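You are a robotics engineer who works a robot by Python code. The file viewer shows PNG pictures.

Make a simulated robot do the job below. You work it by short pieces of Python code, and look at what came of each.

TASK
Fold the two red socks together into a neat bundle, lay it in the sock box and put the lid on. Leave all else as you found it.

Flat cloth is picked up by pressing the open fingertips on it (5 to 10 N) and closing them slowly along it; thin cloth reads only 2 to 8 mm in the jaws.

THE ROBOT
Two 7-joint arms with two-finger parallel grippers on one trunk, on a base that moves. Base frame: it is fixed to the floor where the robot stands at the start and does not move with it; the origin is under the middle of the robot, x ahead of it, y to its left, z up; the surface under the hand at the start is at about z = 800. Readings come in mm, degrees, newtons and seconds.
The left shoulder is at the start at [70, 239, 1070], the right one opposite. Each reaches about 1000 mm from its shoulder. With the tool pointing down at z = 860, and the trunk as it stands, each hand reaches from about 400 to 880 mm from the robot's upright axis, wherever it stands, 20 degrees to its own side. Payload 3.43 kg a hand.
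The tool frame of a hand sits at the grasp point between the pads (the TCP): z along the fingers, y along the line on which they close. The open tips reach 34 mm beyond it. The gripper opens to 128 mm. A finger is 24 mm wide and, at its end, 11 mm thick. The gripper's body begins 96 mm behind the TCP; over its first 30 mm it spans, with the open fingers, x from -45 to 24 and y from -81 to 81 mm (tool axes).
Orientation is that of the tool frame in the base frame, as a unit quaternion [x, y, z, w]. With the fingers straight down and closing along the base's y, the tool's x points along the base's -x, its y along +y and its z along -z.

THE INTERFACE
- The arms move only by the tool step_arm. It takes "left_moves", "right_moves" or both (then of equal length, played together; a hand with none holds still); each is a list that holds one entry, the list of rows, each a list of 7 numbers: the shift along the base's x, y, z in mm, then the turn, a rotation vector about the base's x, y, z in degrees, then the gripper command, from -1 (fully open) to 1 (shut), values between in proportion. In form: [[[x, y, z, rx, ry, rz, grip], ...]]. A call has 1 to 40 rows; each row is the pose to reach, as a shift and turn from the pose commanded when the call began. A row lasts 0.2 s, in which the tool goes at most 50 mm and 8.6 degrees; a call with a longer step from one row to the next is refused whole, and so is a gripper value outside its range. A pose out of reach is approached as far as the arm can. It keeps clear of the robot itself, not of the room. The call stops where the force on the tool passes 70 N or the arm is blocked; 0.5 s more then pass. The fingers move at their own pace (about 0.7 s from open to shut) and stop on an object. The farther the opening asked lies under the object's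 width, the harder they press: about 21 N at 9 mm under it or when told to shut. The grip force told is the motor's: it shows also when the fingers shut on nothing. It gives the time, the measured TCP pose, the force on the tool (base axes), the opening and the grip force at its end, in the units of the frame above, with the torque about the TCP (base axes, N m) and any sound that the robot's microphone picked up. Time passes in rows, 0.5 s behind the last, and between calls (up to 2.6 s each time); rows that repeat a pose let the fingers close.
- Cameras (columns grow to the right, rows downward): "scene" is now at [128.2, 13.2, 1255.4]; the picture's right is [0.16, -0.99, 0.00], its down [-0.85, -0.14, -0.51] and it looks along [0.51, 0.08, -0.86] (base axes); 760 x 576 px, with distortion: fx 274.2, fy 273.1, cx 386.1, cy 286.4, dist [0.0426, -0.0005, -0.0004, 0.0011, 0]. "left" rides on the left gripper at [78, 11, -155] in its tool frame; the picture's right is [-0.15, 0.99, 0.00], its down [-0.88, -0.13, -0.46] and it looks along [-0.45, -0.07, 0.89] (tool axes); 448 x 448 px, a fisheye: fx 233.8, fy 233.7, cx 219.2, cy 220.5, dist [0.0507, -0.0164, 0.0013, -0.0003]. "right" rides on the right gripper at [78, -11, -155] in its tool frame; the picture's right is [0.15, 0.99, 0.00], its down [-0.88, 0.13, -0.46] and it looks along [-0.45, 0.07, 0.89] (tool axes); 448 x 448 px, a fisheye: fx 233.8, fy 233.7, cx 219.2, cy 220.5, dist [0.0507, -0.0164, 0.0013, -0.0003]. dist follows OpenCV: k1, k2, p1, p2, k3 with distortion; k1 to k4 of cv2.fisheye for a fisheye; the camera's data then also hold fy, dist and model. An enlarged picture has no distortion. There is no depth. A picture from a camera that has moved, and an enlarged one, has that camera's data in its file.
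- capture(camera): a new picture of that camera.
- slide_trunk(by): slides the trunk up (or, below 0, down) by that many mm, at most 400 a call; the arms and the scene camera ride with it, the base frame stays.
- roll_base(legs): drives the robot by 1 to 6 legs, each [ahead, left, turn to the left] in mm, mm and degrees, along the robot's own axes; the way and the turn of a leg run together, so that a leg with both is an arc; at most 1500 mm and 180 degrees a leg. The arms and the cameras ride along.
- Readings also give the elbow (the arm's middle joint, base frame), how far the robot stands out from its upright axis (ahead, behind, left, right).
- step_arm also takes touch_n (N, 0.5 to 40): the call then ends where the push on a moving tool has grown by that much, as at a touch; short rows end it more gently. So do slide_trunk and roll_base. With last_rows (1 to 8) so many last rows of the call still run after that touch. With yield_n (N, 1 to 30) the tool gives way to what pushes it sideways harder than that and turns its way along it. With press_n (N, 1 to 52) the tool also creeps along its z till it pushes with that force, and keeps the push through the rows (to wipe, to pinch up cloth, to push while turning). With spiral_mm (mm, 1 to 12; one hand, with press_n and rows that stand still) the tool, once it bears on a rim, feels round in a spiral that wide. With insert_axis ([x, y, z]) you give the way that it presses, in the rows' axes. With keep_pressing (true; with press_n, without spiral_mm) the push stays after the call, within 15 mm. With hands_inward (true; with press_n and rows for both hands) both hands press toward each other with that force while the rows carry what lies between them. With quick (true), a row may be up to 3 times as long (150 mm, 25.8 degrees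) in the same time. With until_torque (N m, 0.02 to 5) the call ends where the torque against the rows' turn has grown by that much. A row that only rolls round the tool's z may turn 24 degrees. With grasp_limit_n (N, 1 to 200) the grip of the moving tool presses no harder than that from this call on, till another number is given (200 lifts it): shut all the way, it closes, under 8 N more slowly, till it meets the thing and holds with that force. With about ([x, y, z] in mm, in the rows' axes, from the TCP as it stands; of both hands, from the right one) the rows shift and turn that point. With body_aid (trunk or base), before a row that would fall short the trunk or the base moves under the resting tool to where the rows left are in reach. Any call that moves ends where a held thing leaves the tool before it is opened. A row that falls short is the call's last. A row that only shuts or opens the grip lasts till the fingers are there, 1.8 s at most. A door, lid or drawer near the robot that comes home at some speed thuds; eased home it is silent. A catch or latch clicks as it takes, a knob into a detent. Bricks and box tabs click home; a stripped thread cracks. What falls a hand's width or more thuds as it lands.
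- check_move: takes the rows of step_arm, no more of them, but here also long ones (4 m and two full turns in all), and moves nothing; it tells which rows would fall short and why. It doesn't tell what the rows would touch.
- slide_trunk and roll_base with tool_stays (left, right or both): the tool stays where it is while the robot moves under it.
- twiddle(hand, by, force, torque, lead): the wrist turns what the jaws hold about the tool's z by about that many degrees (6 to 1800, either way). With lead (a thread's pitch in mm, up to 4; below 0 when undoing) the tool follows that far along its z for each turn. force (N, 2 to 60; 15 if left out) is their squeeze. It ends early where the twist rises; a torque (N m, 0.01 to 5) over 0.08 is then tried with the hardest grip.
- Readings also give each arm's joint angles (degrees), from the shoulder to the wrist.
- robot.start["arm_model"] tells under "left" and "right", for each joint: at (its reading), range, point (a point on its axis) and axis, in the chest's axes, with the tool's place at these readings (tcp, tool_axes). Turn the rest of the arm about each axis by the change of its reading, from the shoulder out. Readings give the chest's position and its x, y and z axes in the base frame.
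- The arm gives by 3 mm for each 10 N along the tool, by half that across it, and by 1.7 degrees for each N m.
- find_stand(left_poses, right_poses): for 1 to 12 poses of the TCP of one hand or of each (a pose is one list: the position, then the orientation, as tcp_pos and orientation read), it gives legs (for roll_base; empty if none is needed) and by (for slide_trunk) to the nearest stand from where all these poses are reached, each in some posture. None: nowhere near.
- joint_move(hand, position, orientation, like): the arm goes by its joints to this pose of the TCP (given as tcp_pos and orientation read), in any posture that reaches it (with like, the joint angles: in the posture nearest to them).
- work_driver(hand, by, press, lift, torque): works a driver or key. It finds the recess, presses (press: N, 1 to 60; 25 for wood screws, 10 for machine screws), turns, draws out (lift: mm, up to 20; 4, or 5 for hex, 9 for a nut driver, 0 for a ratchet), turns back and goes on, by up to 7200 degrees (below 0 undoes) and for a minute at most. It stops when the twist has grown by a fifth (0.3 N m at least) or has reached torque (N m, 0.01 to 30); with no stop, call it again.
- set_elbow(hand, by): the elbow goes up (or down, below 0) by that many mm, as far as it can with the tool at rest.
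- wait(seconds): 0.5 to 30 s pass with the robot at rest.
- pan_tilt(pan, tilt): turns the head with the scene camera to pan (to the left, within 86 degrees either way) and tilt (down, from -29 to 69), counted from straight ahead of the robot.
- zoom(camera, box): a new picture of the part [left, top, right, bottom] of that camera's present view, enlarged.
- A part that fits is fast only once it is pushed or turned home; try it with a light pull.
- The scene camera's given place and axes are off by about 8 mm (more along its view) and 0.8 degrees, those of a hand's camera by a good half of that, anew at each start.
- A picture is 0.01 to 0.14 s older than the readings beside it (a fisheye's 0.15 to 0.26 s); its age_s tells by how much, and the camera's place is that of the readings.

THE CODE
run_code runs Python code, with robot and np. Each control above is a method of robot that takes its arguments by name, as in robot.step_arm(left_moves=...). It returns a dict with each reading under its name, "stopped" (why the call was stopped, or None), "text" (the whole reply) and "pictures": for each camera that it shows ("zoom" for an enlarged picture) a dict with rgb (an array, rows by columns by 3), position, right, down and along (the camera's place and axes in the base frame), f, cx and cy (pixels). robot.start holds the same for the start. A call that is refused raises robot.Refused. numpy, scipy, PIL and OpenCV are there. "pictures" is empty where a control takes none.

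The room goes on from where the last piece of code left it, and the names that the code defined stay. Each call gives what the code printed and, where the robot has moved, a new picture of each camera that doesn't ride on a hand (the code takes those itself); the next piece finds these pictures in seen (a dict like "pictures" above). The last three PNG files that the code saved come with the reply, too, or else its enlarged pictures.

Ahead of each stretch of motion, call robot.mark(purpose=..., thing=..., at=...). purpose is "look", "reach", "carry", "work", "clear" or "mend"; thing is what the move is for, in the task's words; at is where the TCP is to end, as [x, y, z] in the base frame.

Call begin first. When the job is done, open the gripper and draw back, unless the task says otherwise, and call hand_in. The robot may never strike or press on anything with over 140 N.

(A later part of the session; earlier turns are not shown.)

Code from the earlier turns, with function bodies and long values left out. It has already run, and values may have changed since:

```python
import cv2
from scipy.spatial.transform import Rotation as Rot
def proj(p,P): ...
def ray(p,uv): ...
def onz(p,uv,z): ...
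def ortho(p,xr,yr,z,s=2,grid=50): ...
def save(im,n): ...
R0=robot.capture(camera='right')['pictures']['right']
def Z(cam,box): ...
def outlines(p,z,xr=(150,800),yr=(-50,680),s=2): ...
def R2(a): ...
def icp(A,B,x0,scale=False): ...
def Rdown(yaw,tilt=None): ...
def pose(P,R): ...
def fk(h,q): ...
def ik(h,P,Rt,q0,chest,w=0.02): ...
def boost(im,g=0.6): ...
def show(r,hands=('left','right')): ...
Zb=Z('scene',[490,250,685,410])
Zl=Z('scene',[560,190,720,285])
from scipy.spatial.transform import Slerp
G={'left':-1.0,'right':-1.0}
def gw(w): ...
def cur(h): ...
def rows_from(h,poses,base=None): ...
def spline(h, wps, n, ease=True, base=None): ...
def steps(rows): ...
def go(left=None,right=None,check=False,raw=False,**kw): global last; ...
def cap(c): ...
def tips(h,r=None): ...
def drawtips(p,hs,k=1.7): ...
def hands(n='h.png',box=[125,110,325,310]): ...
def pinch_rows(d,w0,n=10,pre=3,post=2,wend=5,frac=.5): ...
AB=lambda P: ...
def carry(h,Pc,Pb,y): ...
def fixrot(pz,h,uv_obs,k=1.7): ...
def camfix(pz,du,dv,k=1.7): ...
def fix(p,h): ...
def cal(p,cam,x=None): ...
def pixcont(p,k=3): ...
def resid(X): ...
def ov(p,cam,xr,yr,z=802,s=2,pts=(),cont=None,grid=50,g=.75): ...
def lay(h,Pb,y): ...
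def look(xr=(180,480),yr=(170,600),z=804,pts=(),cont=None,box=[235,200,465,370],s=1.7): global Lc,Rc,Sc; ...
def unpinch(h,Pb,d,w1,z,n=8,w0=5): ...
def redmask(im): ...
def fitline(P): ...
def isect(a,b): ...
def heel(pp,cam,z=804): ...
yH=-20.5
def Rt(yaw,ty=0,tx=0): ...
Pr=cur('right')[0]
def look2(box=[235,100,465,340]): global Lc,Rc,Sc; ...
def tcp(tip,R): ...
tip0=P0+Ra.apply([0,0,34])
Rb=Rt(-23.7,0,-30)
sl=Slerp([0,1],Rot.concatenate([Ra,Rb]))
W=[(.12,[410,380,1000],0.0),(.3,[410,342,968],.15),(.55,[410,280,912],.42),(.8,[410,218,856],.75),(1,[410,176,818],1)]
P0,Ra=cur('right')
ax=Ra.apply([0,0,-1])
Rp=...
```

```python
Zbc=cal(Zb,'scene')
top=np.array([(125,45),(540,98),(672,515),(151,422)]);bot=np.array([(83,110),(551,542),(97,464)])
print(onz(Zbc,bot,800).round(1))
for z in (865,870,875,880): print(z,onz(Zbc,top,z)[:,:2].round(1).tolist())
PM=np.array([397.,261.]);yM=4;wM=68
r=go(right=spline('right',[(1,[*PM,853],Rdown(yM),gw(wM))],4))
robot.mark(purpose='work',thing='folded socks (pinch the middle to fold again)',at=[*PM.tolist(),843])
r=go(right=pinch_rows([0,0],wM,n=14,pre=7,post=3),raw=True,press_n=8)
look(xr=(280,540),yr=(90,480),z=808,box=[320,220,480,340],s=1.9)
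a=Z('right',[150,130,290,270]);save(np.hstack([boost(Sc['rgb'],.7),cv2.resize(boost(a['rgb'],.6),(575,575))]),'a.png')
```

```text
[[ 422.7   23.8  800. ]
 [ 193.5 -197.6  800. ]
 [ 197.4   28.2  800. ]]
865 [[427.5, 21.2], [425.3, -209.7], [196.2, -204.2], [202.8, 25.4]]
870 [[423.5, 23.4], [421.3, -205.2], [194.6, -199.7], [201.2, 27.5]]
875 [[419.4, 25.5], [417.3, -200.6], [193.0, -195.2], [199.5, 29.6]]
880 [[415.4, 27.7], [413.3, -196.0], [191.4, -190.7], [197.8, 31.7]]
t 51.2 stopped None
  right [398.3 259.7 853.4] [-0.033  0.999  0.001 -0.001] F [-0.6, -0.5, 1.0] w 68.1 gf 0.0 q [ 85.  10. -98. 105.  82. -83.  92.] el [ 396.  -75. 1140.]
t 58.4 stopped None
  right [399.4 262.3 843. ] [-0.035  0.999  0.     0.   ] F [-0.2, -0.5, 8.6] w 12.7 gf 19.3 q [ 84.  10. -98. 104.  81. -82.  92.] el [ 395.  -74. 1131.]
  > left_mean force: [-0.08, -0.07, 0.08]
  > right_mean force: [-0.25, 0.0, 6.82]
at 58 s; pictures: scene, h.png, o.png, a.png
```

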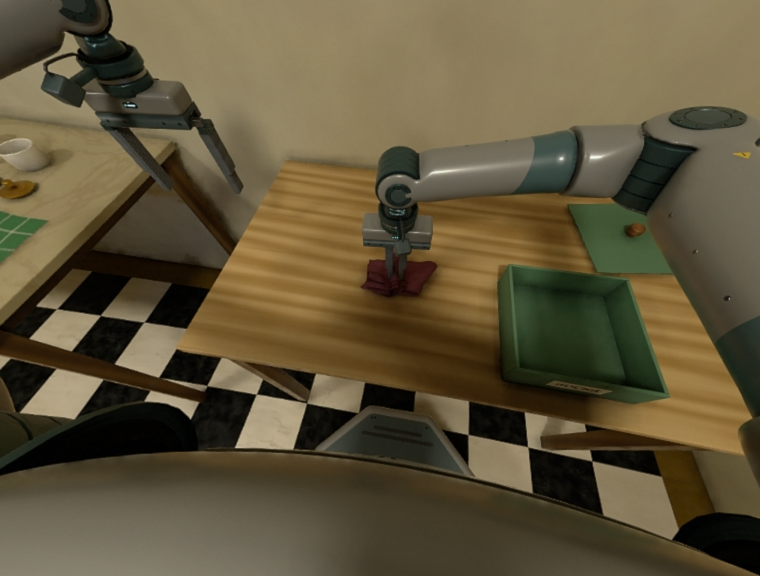

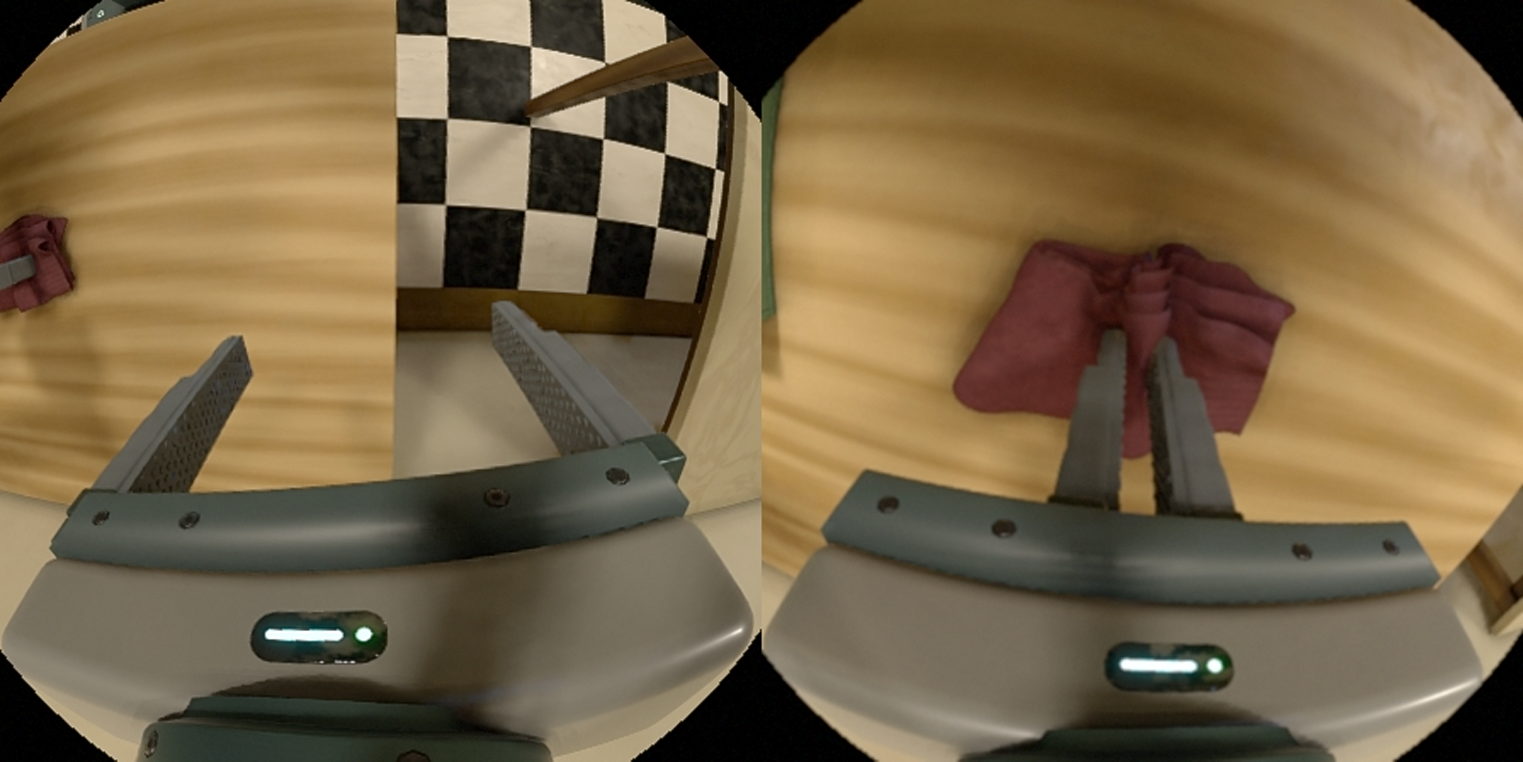

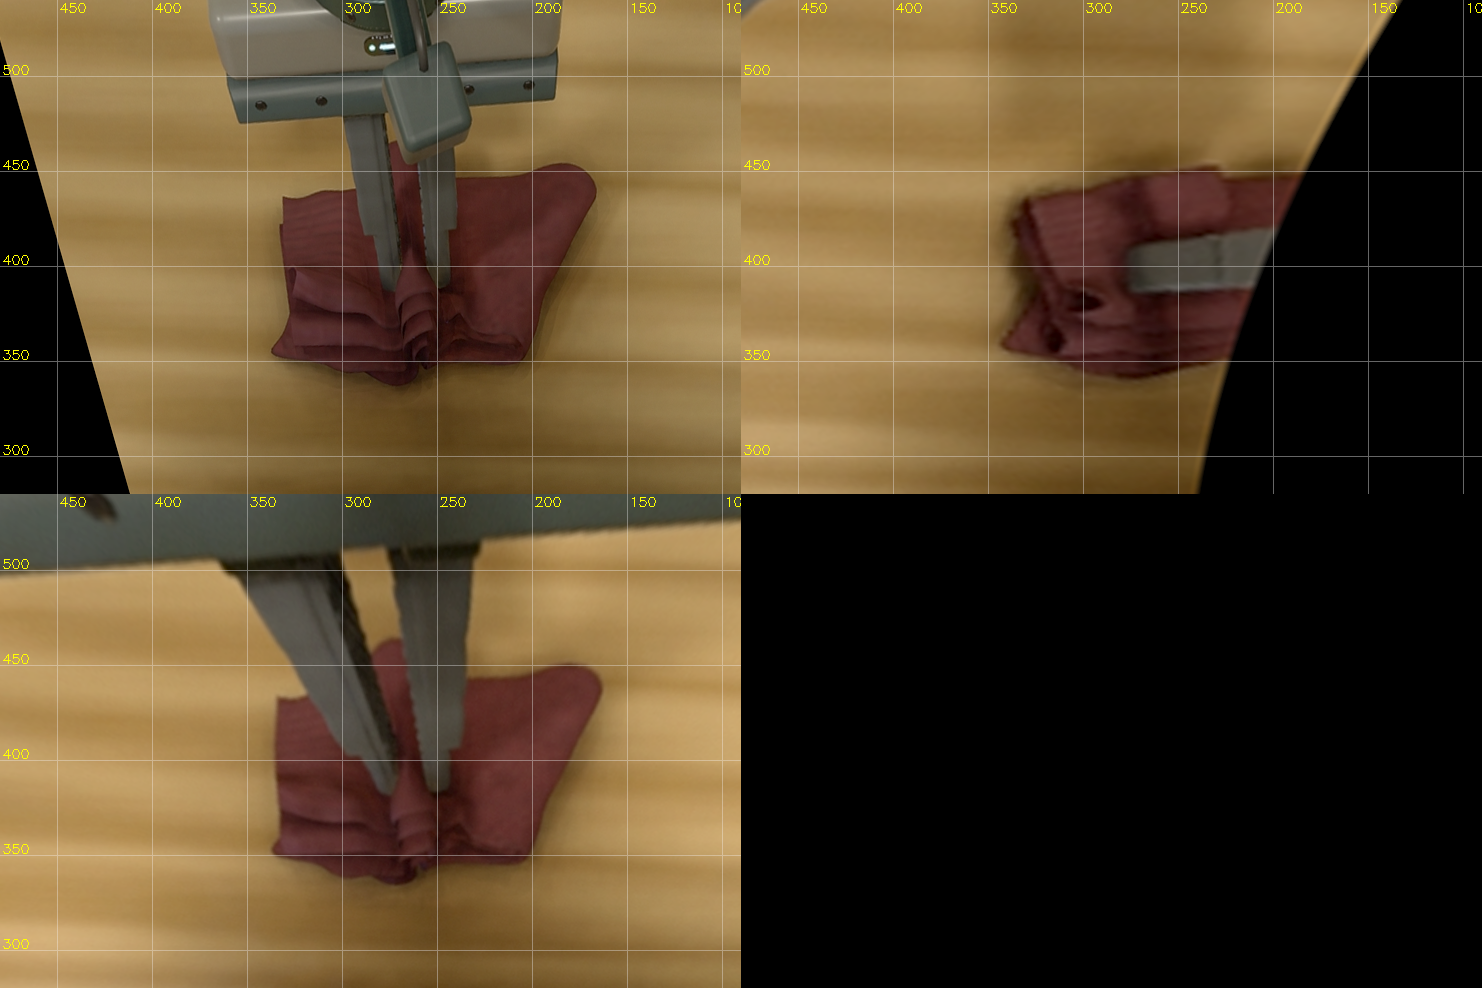

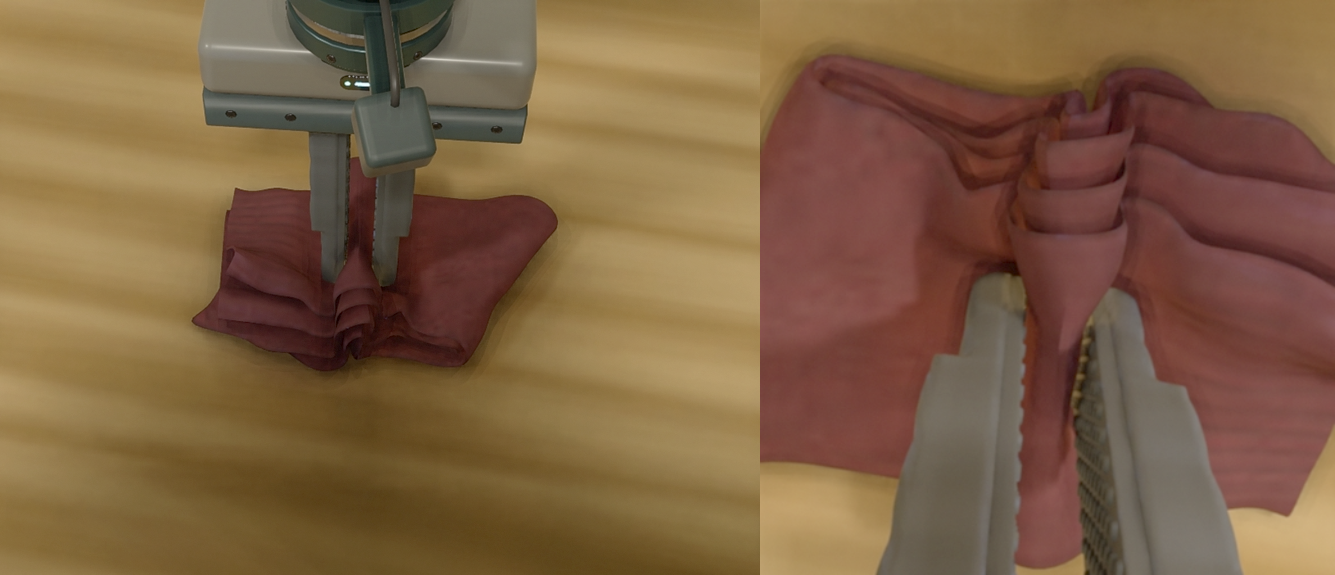

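```python
P0,Ra=cur('right')
Rh=Rt(1.3,0,22)
print(Rh.apply([0,0,1]))
Rp=spline('right',[(.18,P0+[0,0,45],Ra,1),(.42,P0+[-8,-25,150],Ra,1),(.72,tcp([350,60,1003],Rt(2,0,8)),Rt(2,0,8),1),(1,tcp([311,-115,995],Rh),Rh,1)],20)
go(right=Rp,check=True)
Re=Rt(1.3,0,35)
go(right=Rp+[(tcp([311,-135,905],Re),Re,1),(tcp([311,-68,824],Re),Re,1)],check=True)
```

```text
[ 0.00849882 -0.37451017 -0.92718385]
right (np.float64(44.8), np.float64(2.7))
every row is in reach
right (np.float64(105.1), np.float64(13.0))
every row is in reach
at 58 s; pictures: scene
```

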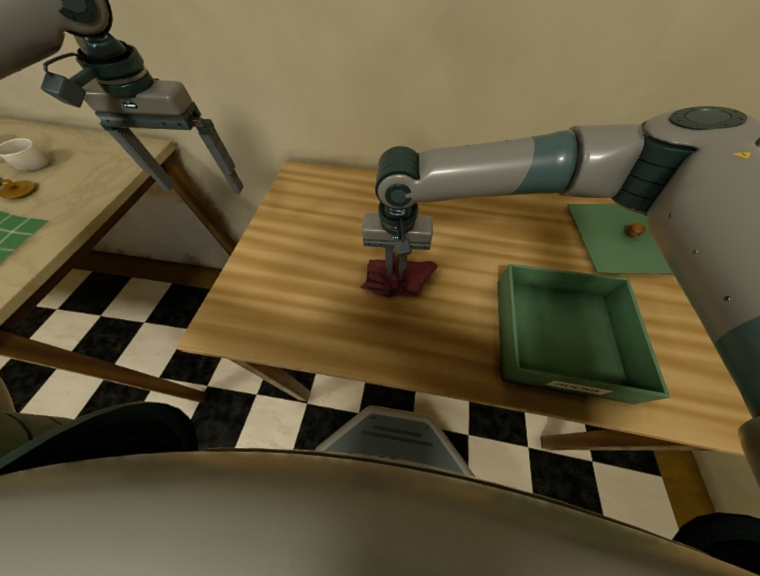

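```python
robot.mark(purpose='carry',thing='sock bundle (to the sock box)',at=tcp([311,-68,824],Re).round().tolist())
r=go(right=Rp)
look2(box=[470,220,700,420])
a=Z('right',[120,60,320,260]);save(np.hstack([boost(Sc['rgb'],.7),cv2.resize(boost(a['rgb'],.6),(575,575))]),'a.png')
```

```text
t 63.2 stopped None
  right [ 310.2 -102.6 1024.2] [-0.011  0.982 -0.19   0.   ] F [-0.2, -0.1, -0.7] w 12.3 gf 18.7 q [ 114.   50. -106.  139.   99. -102.   84.] el [ 243. -346. 1293.]
at 64 s; pictures: scene, h.png, a.png
```

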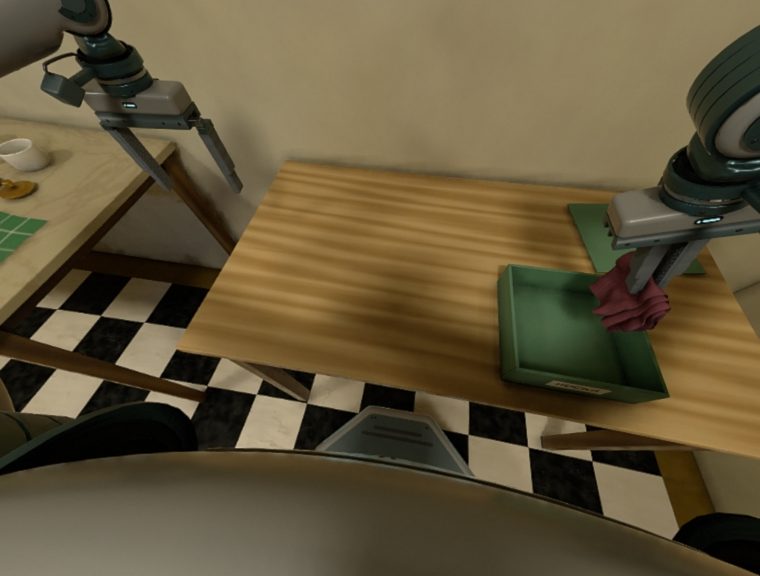

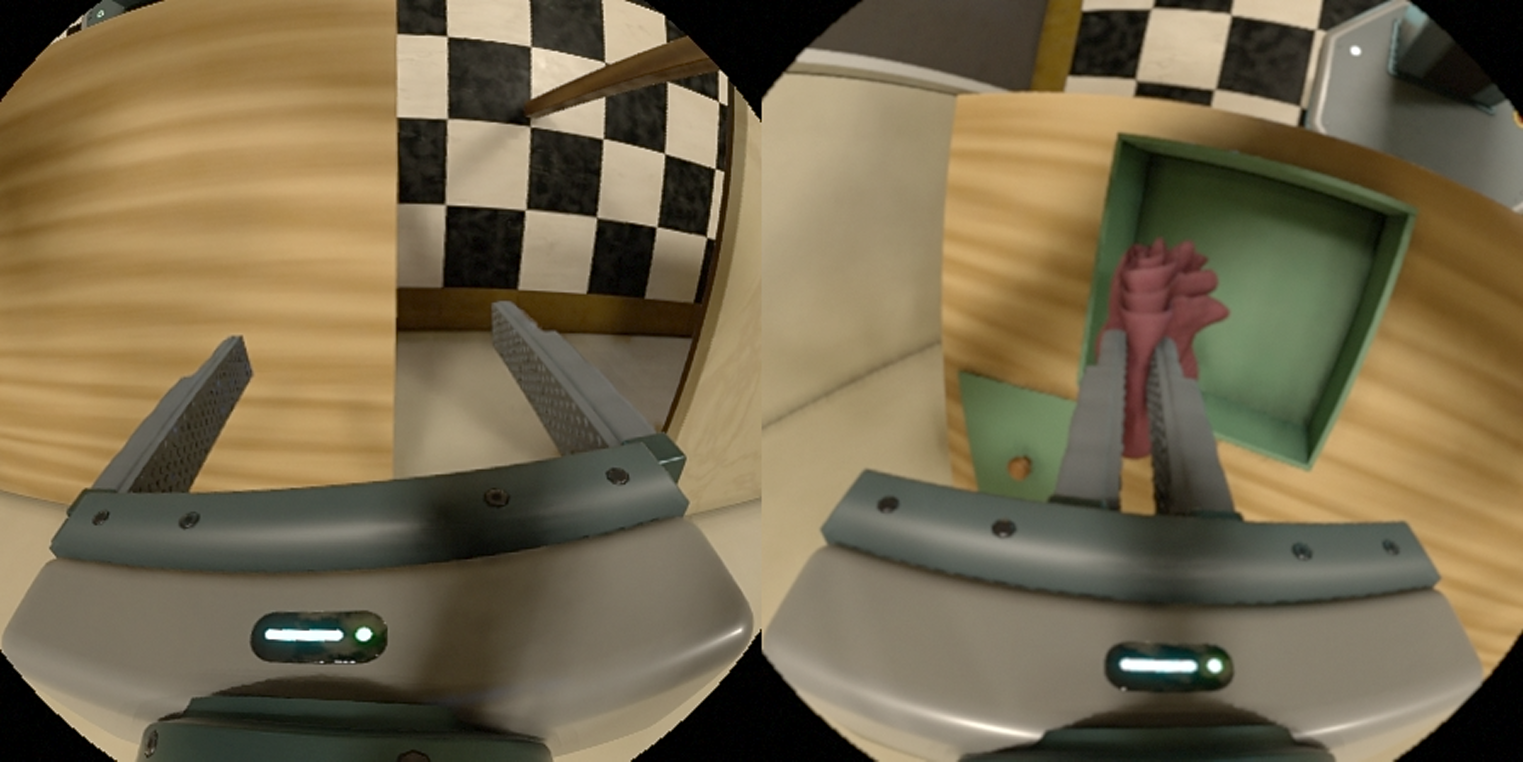

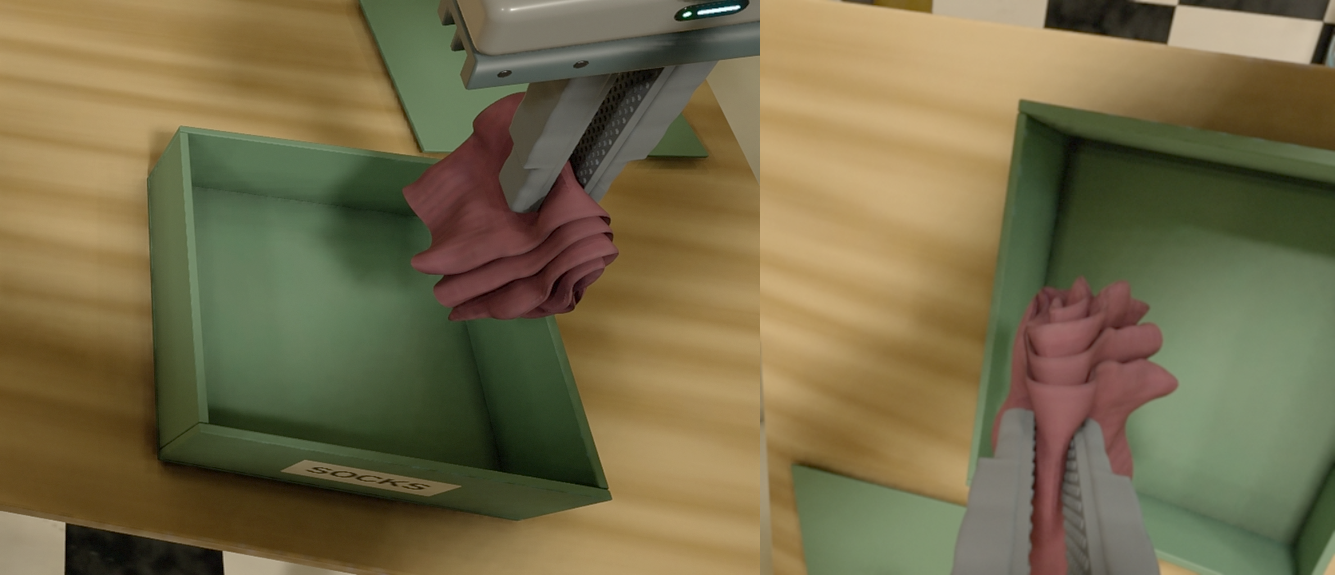

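```python
def tri(obs):
    A=np.zeros((3,3));b=np.zeros(3);L=[]
    for p_,uv in obs:
        d=ray(p_,uv)[0];M=np.eye(3)-np.outer(d,d);A+=M;b+=M@p_['position'];L.append((M,p_['position']))
    X=np.linalg.solve(A,b);return X.round(1),[round(float(np.linalg.norm(M@(X-o))),1) for M,o in L]
ac=cal(a,'right');Scc=cal(Sc,'scene');k=448/575
P0,Ra=cur('right');tip0=P0+Ra.apply([0,0,34]);print('tip',tip0)
for u1,u2 in (((1178,385),(411,262)),((1161,338),(434,294)),((1148,308),(449,320))):
    X,e=tri([(ac,((u1[0]-760)*k,u1[1]*k)),(Scc,u2)]);print(X,e,'tool',Ra.inv().apply(X-tip0).round())
Rcc=cal(Rc,'right');Rbox=Rc
for nm,u1,u2 in (('near right',(1119,134),(610,497)),('near left',(1418,211),(202,425)),('far left',(1311,469),(181,127))):
    uv=((u1[0]-762+.5)/1.7-.5,(u1[1]+.5)/1.7-.5)
    print(nm,tri([(Rcc,uv),(Scc,u2)]),onz(Rcc,uv,872).round(1),onz(Scc,u2,872).round(1))
```

```text
tip [ 310.34204259 -115.28052911  992.65346286]
[293.1 -78.1 929.8] [3.6, 3.6] tool [16. 58. 44.]
[276.5 -91.2 924.6] [4.2, 4.2] tool [33. 48. 54.]
[ 266.  -101.8  916.6] [3.6, 3.6] tool [44. 42. 65.]
near right (array([ 190.7, -195.5,  877.9]), [3.3, 3.3]) [[ 187.8 -201.1  872. ]] [[ 194.3 -197.4  872. ]]
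near left (array([195.1,  26.7, 876.4]), [4.6, 4.6]) [[190.8  25.5 872. ]] [[200.5  27.1 872. ]]
far left (array([418.4,  23.9, 871.8]), [2.4, 2.4]) [[415.5  23.1 872. ]] [[421.3  23.8 872. ]]
at 64 s; pictures: none, as the robot has not moved
```

```python
W=[(.28,[306,-138,925],38),(.45,[306,-142,886],45),(.62,[306,-120,866],45),(.81,[305,-91,846],41),(1,[305,-61,826],33)]
Rp=spline('right',[(t,tcp(p_,Rt(1.3,0,a_)),Rt(1.3,0,a_),1) for t,p_,a_ in W],18)
go(right=Rp,check=True)
r=go(right=Rp)
def lookbox():
    global Rc,Sc
    Rc=cap('right');Sc=Z('scene',[490,255,680,405]);a=Z('right',[70,40,370,340])
    save(np.hstack([boost(Sc['rgb'],.7),cv2.resize(boost(a['rgb'],.7),(575,575),interpolation=cv2.INTER_CUBIC)]),'a.png')
lookbox()
```

```text
right (np.float64(18.0), np.float64(3.4))
every row is in reach
t 68.2 stopped None
  right [303.2 -43.7 853.7] [-0.01   0.958 -0.286  0.005] F [-0.2, -1.0, 2.3] w 12.4 gf 18.2 q [  94.   29. -121.  134.   80.  -99.  105.] el [ 360. -211. 1194.]
at 68 s; pictures: scene, a.png
```

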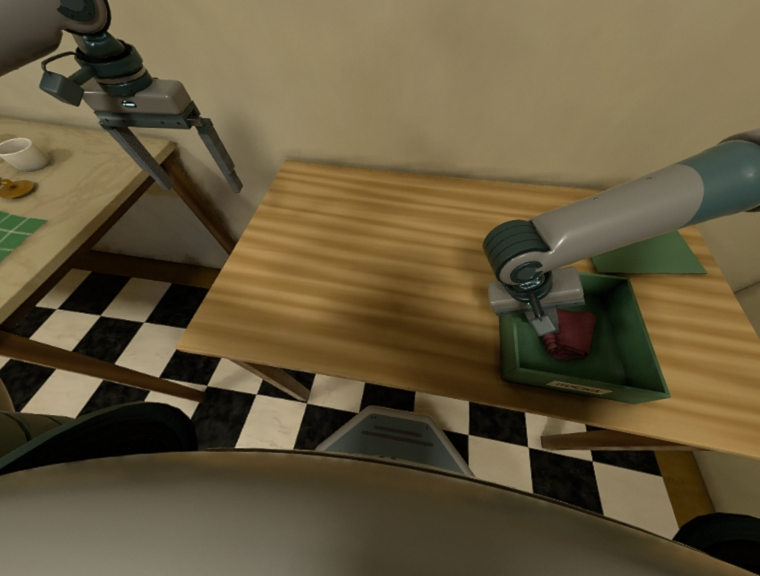

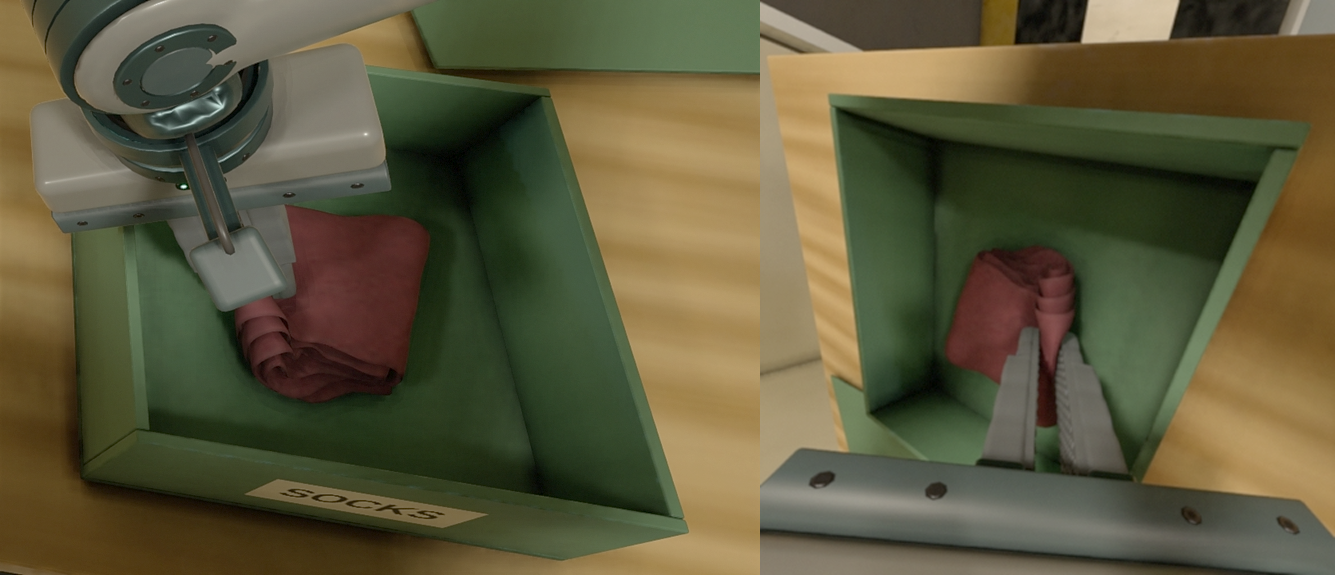

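```python
P0,Ra=cur('right');ax=Ra.apply([0,0,-1])
Rp=[(P0+[0,0,.5],Ra,gw(22)),(P0+[0,0,1.5],Ra,gw(32)),(P0+ax*4+[0,0,2],Ra,gw(33))]
G['right']=gw(33)
Rp+=spline('right',[(.38,P0+ax*40+[0,0,3],Ra,gw(33)),(.7,[318,-22,935],Rt(2,0,20),gw(40)),(1,[365,-70,975],Rt(3,0,6),gw(55))],10,base=(Rp[-1][0],Ra))
go(right=Rp,check=True)
robot.mark(purpose='clear',thing='sock bundle',at=[365,-70,975])
r=go(right=Rp)
lookbox()
save(ov(Rc,'right',(180,440),(-220,50),815,3),'o.png')
```

```text
right (np.float64(26.8), np.float64(5.1))
every row is in reach
t 71.9 stopped None
  right [365.1 -71.5 973.9] [-0.026  0.998 -0.051  0.002] F [0.0, 0.2, -0.5] w 55.3 gf 0.0 q [ 105.   54. -104.  130.   93.  -88.   72.] el [ 242. -364. 1248.]
at 72 s; pictures: scene, a.png, o.png
```

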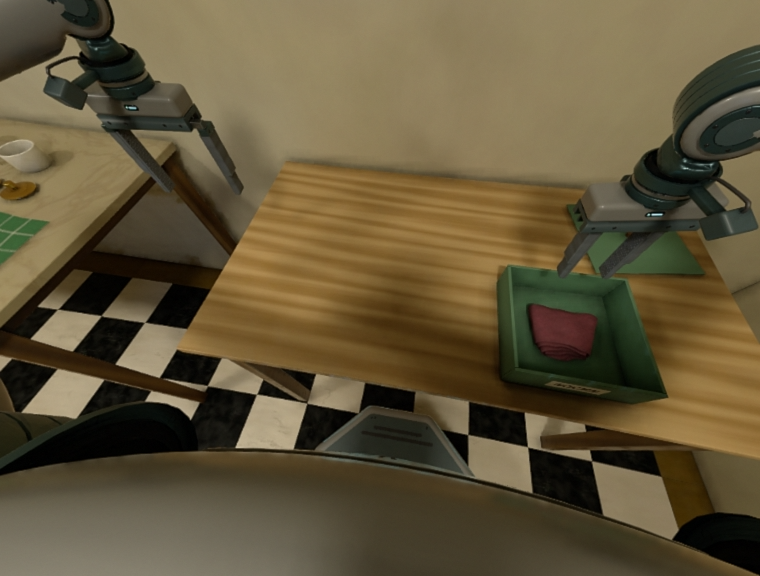

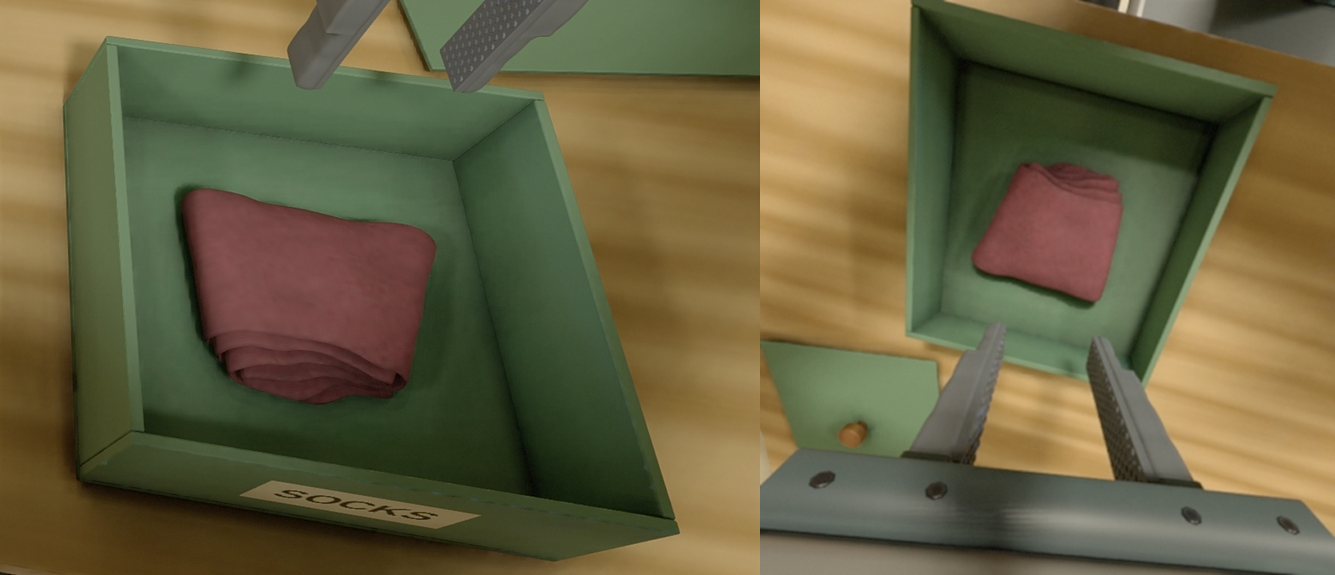

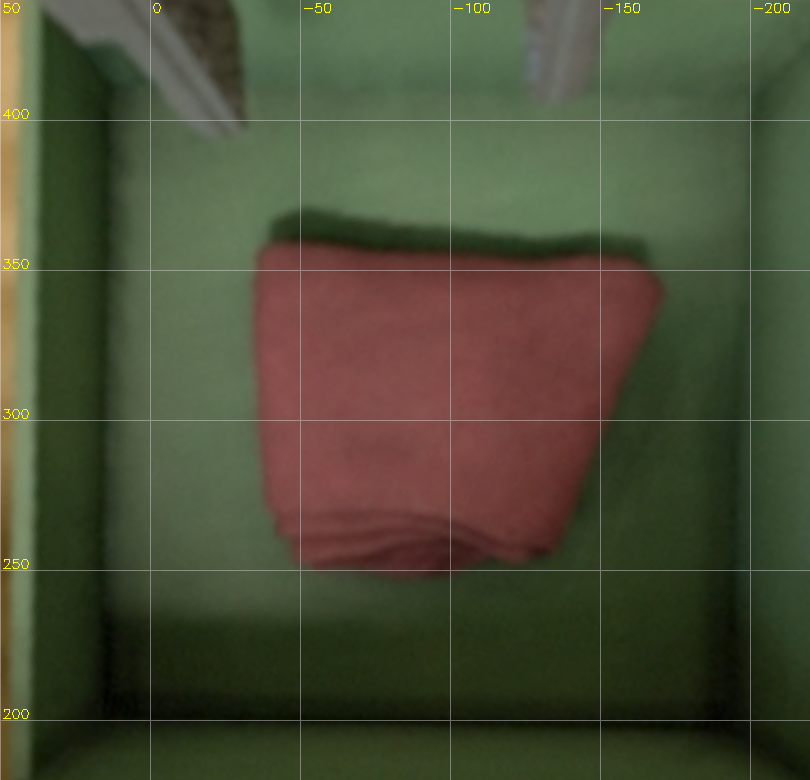

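```python
Zlc=cal(Zl,'scene');Rbox2=Rc;Sbox2=Sc
lid=np.array([(47,106),(485,113),(714,468),(198,459)])
for z in (805,810,815,820):
    W=onz(Zlc,lid,z)[:,:2];print(z,W.round(1).tolist(),np.linalg.norm(W-np.roll(W,-1,0),axis=1).round(1),W.mean(0).round(1))
print([ (z,onz(Zlc,(394,226),z)[0,:2].round(1).tolist()) for z in (835,840,845,850,855,860)])
print([ (z,onz(Zlc,(354,268),z)[0,:2].round(1).tolist()) for z in (805,810,815,820)])
print(np.linalg.norm(np.diff(onz(Zlc,[(356,222),(432,238)],850),axis=0)))
save(np.hstack([ov(R0,'right',(460,760),(-470,-160),812,2.2),ov(Zl,'scene',(460,760),(-470,-160),812,2.2)]),'o.png')
a=Z('right',[55,205,185,305]);b=Z('scene',[590,250,715,285])
save(np.hstack([cv2.resize(boost(a['rgb'],.7),(575,575)),boost(b['rgb'],.6)]),'a.png')
```

```text
805 [[705.8, -172.7], [735.2, -400.8], [509.9, -426.8], [479.8, -199.6]] [230.  226.8 229.2 227.6] [ 607.7 -300. ]
810 [[699.6, -169.0], [728.8, -395.0], [505.6, -420.7], [475.7, -195.6]] [227.9 224.7 227.  225.5] [ 602.4 -295.1]
815 [[693.5, -165.3], [722.4, -389.1], [501.2, -414.7], [471.7, -191.7]] [225.7 222.6 224.9 223.4] [ 597.2 -290.2]
820 [[687.3, -161.5], [715.9, -383.3], [496.9, -408.6], [467.6, -187.7]] [223.6 220.5 222.8 221.2] [ 591.9 -285.3]
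[(835, [609.3, -298.1]), (840, [603.7, -293.0]), (845, [598.2, -287.8]), (850, [592.6, -282.6]), (855, [587.0, -277.5]), (860, [581.5, -272.3])]
[(805, [610.4, -301.4]), (810, [605.1, -296.5]), (815, [599.8, -291.6]), (820, [594.6, -286.7])]
31.814102984742025
at 72 s; pictures: o.png, a.png
```

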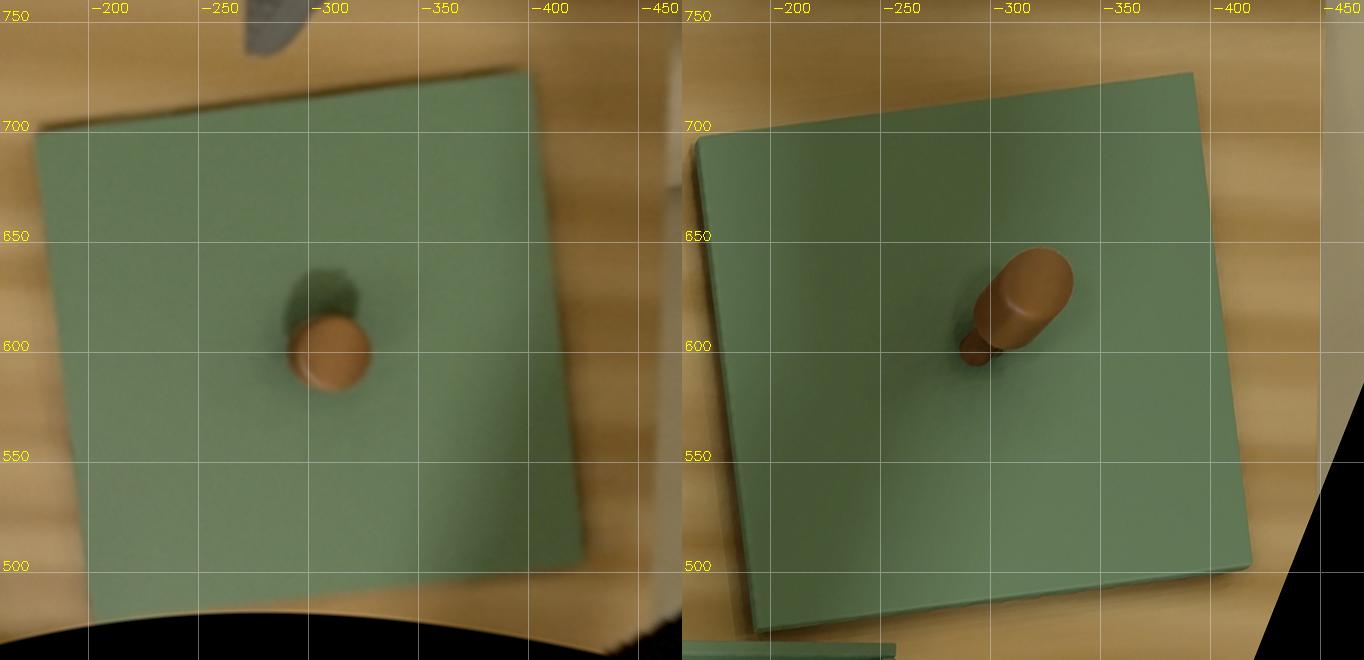

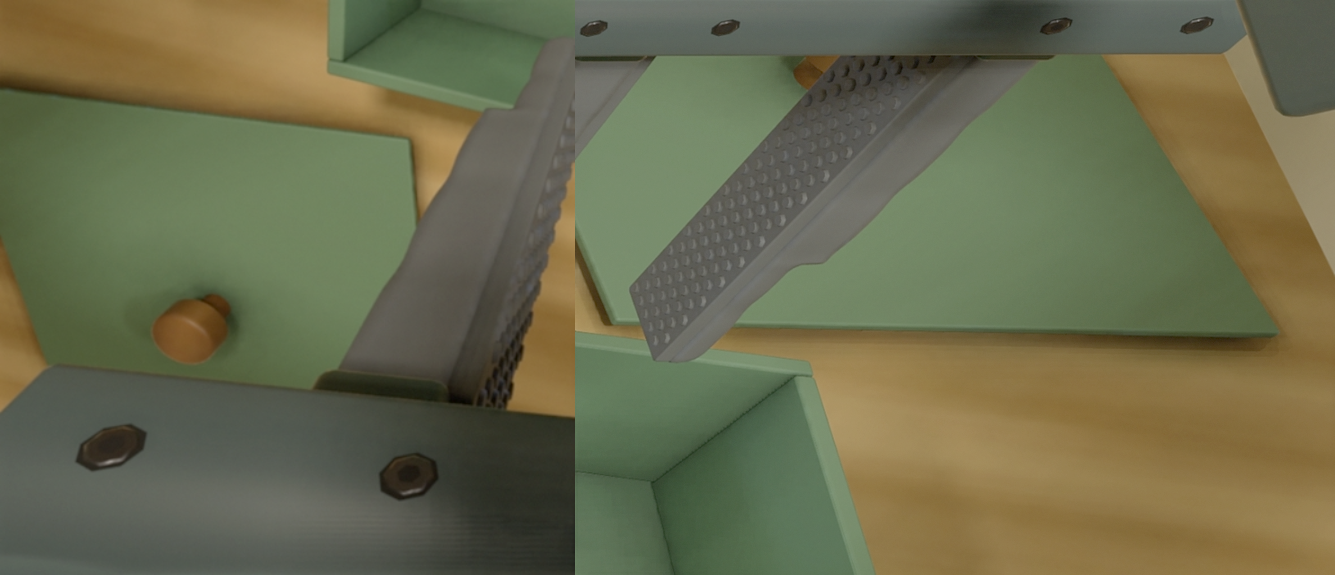

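```python
yK=7.5
Rp=spline('right',[(.6,[540,-235,950],Rt(6,0,1),gw(60)),(1,[600,-296,905],Rdown(yK),gw(60))],10)
go(right=Rp,check=True)
robot.mark(purpose='reach',thing='lid (knob)',at=[600,-296,852])
r=go(right=Rp)
Rc=cap('right');Rlid=Rc;Sc=Z('scene',[560,150,720,290]);Slid=Sc
a=Z('right',[60,40,380,340]);RlidZ=a
save(np.hstack([boost(Sc['rgb'],.7),cv2.resize(boost(a['rgb'],.7),(575,575),interpolation=cv2.INTER_CUBIC)]),'a.png')
P0=cur('right')[0]
save(np.hstack([ov(Rc,'right',(460,760),(-470,-160),812,2.2,[P0]),ov(Rc,'right',(550,650),(-346,-246),842,6.6,[P0],grid=10)]),'o.png')
```

```text
right (np.float64(47.0), np.float64(1.2))
every row is in reach
t 75.0 stopped None
  right [ 600.3 -294.6  905.4] [-0.065  0.998 -0.001  0.   ] F [0.8, -0.2, -1.0] w 59.4 gf 0.1 q [  94.   51. -104.   66.   97.  -81.    7.] el [ 265. -350. 1193.]
at 75 s; pictures: scene, a.png, o.png
```

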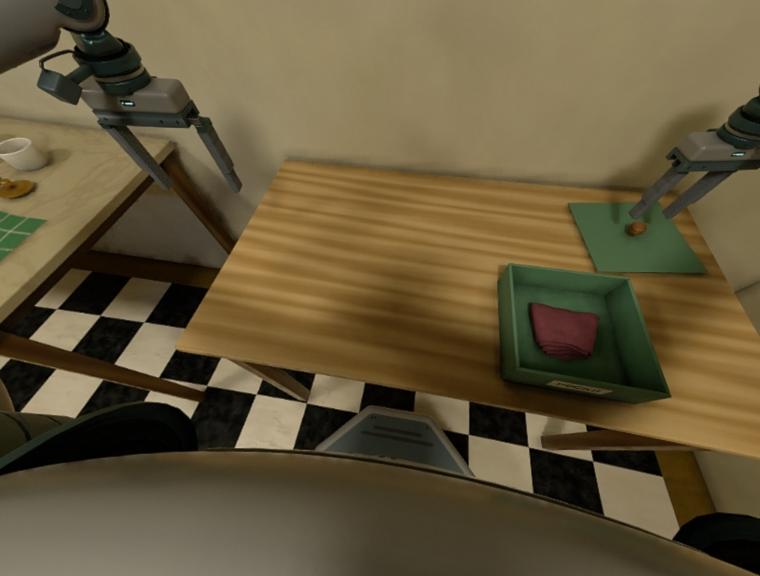

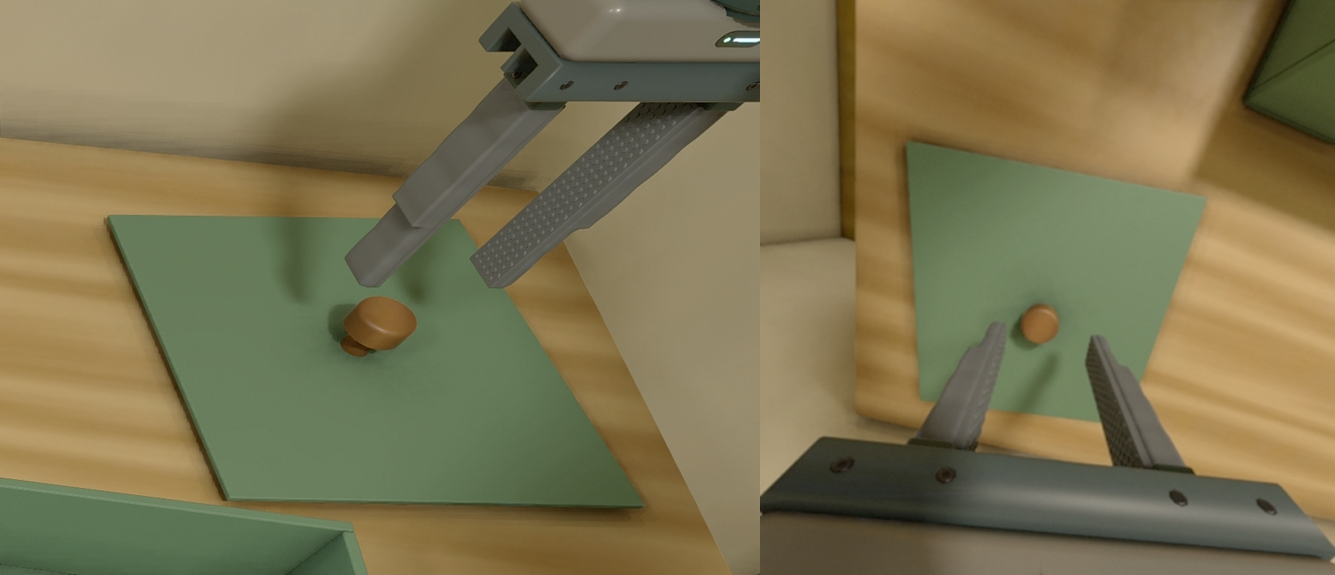

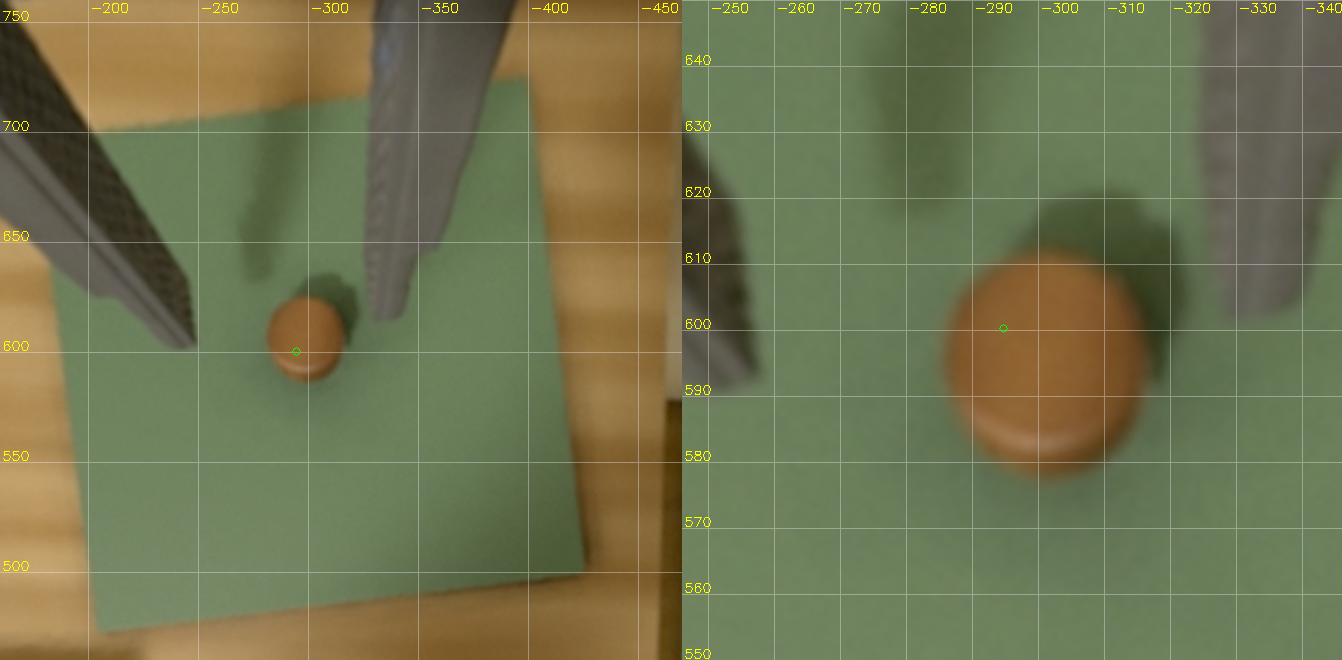

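```python
Sl=cal(Slid,'scene')
print(onz(Sl,[(362,285),(346,258),(492,287),(471,258)],871.4).round(1),tips('right').round(1)[[4,7,0,3]])
print(onz(Sl,(385,313),842).round(1))
PK=np.array([597.,-300.3])
Rp=spline('right',[(.5,[*PK,878],Rdown(yK),gw(56)),(1,[*PK,853],Rdown(yK),gw(50))],5)
r=go(right=Rp)
Rc=cap('right');a=Z('right',[150,140,290,280]);Sc=Z('scene',[600,190,680,255])
save(np.hstack([boost(Sc['rgb'],.7),cv2.resize(boost(a['rgb'],.7),(575,575),interpolation=cv2.INTER_CUBIC)]),'a.png')
```

```text
[[ 587.7 -253.4  871.4]
 [ 608.4 -250.5  871.4]
 [ 596.8 -324.2  871.4]
 [ 618.9 -320.1  871.4]] [[ 584.6 -266.8  871.3]
 [ 608.4 -263.7  871.3]
 [ 592.3 -325.7  871.5]
 [ 616.1 -322.6  871.5]]
[[ 599.9 -289.8  842. ]]
t 76.7 stopped None
  right [ 595.6 -301.2  852.8] [-0.066  0.998  0.001 -0.001] F [0.3, -0.2, 0.2] w 50.2 gf 0.0 q [  89.   50. -105.   64.   96.  -76.    6.] el [ 266. -344. 1169.]
at 77 s; pictures: scene, a.png
```

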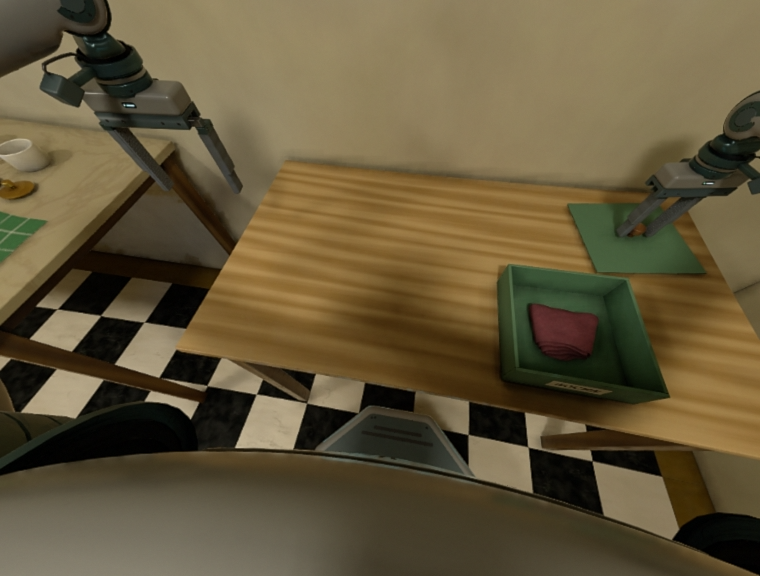

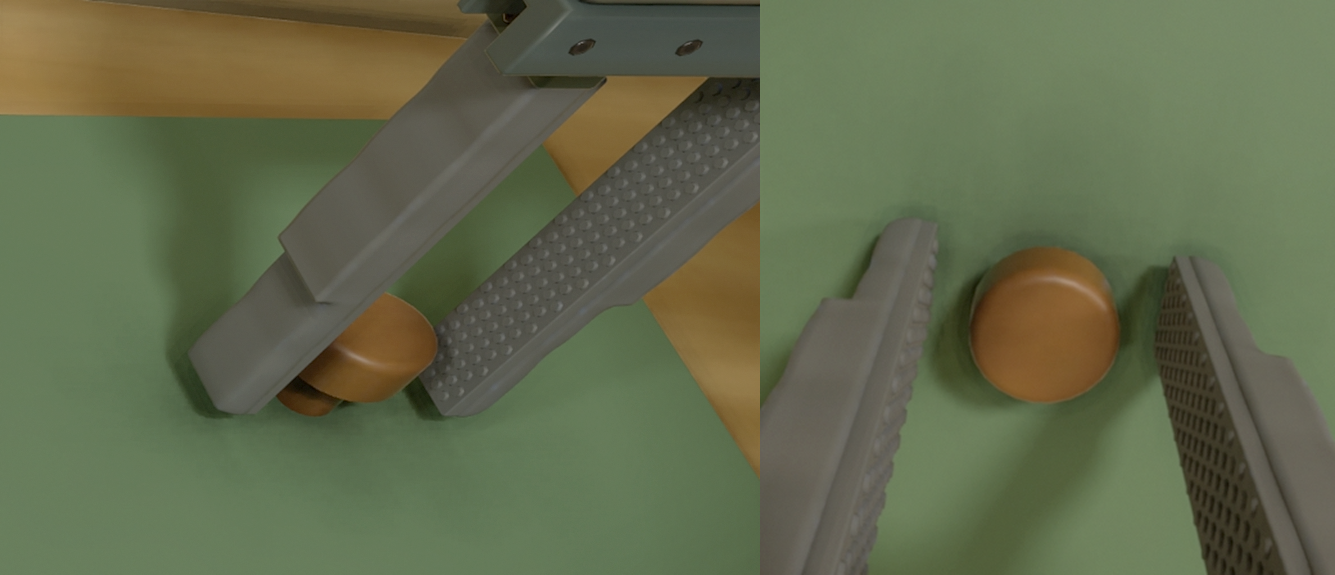

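```python
r=go(right=[[0,0,0,0,0,0,gw(38)],[0,0,0,0,0,0,gw(28)],[0,0,0,0,0,0,1.0]],raw=True)
Rg=cap('right');Pg,Rgq=cur('right')
RgZ=Z('right',[40,10,410,330]);save(boost(RgZ['rgb'],.8),'a.png')
save(np.hstack([ov(Rg,'right',(470,730),(-430,-170),812,2.8,[Pg],grid=20),ov(Rbox2,'right',(175,435),(-220,40),872,2.8,grid=20)]),'o.png')
```

```text
t 78.3 stopped None
  right [ 595.6 -300.8  853. ] [-0.064  0.998  0.001  0.001] F [0.1, 0.7, 0.7] w 31.1 gf 20.8 q [  89.   50. -105.   65.   96.  -76.    6.] el [ 266. -347. 1170.]
  > left_mean force: [0.05, -0.2, 0.05]
  > right_mean force: [-0.09, 0.11, 0.16]
at 78 s; pictures: scene, a.png, o.png
```

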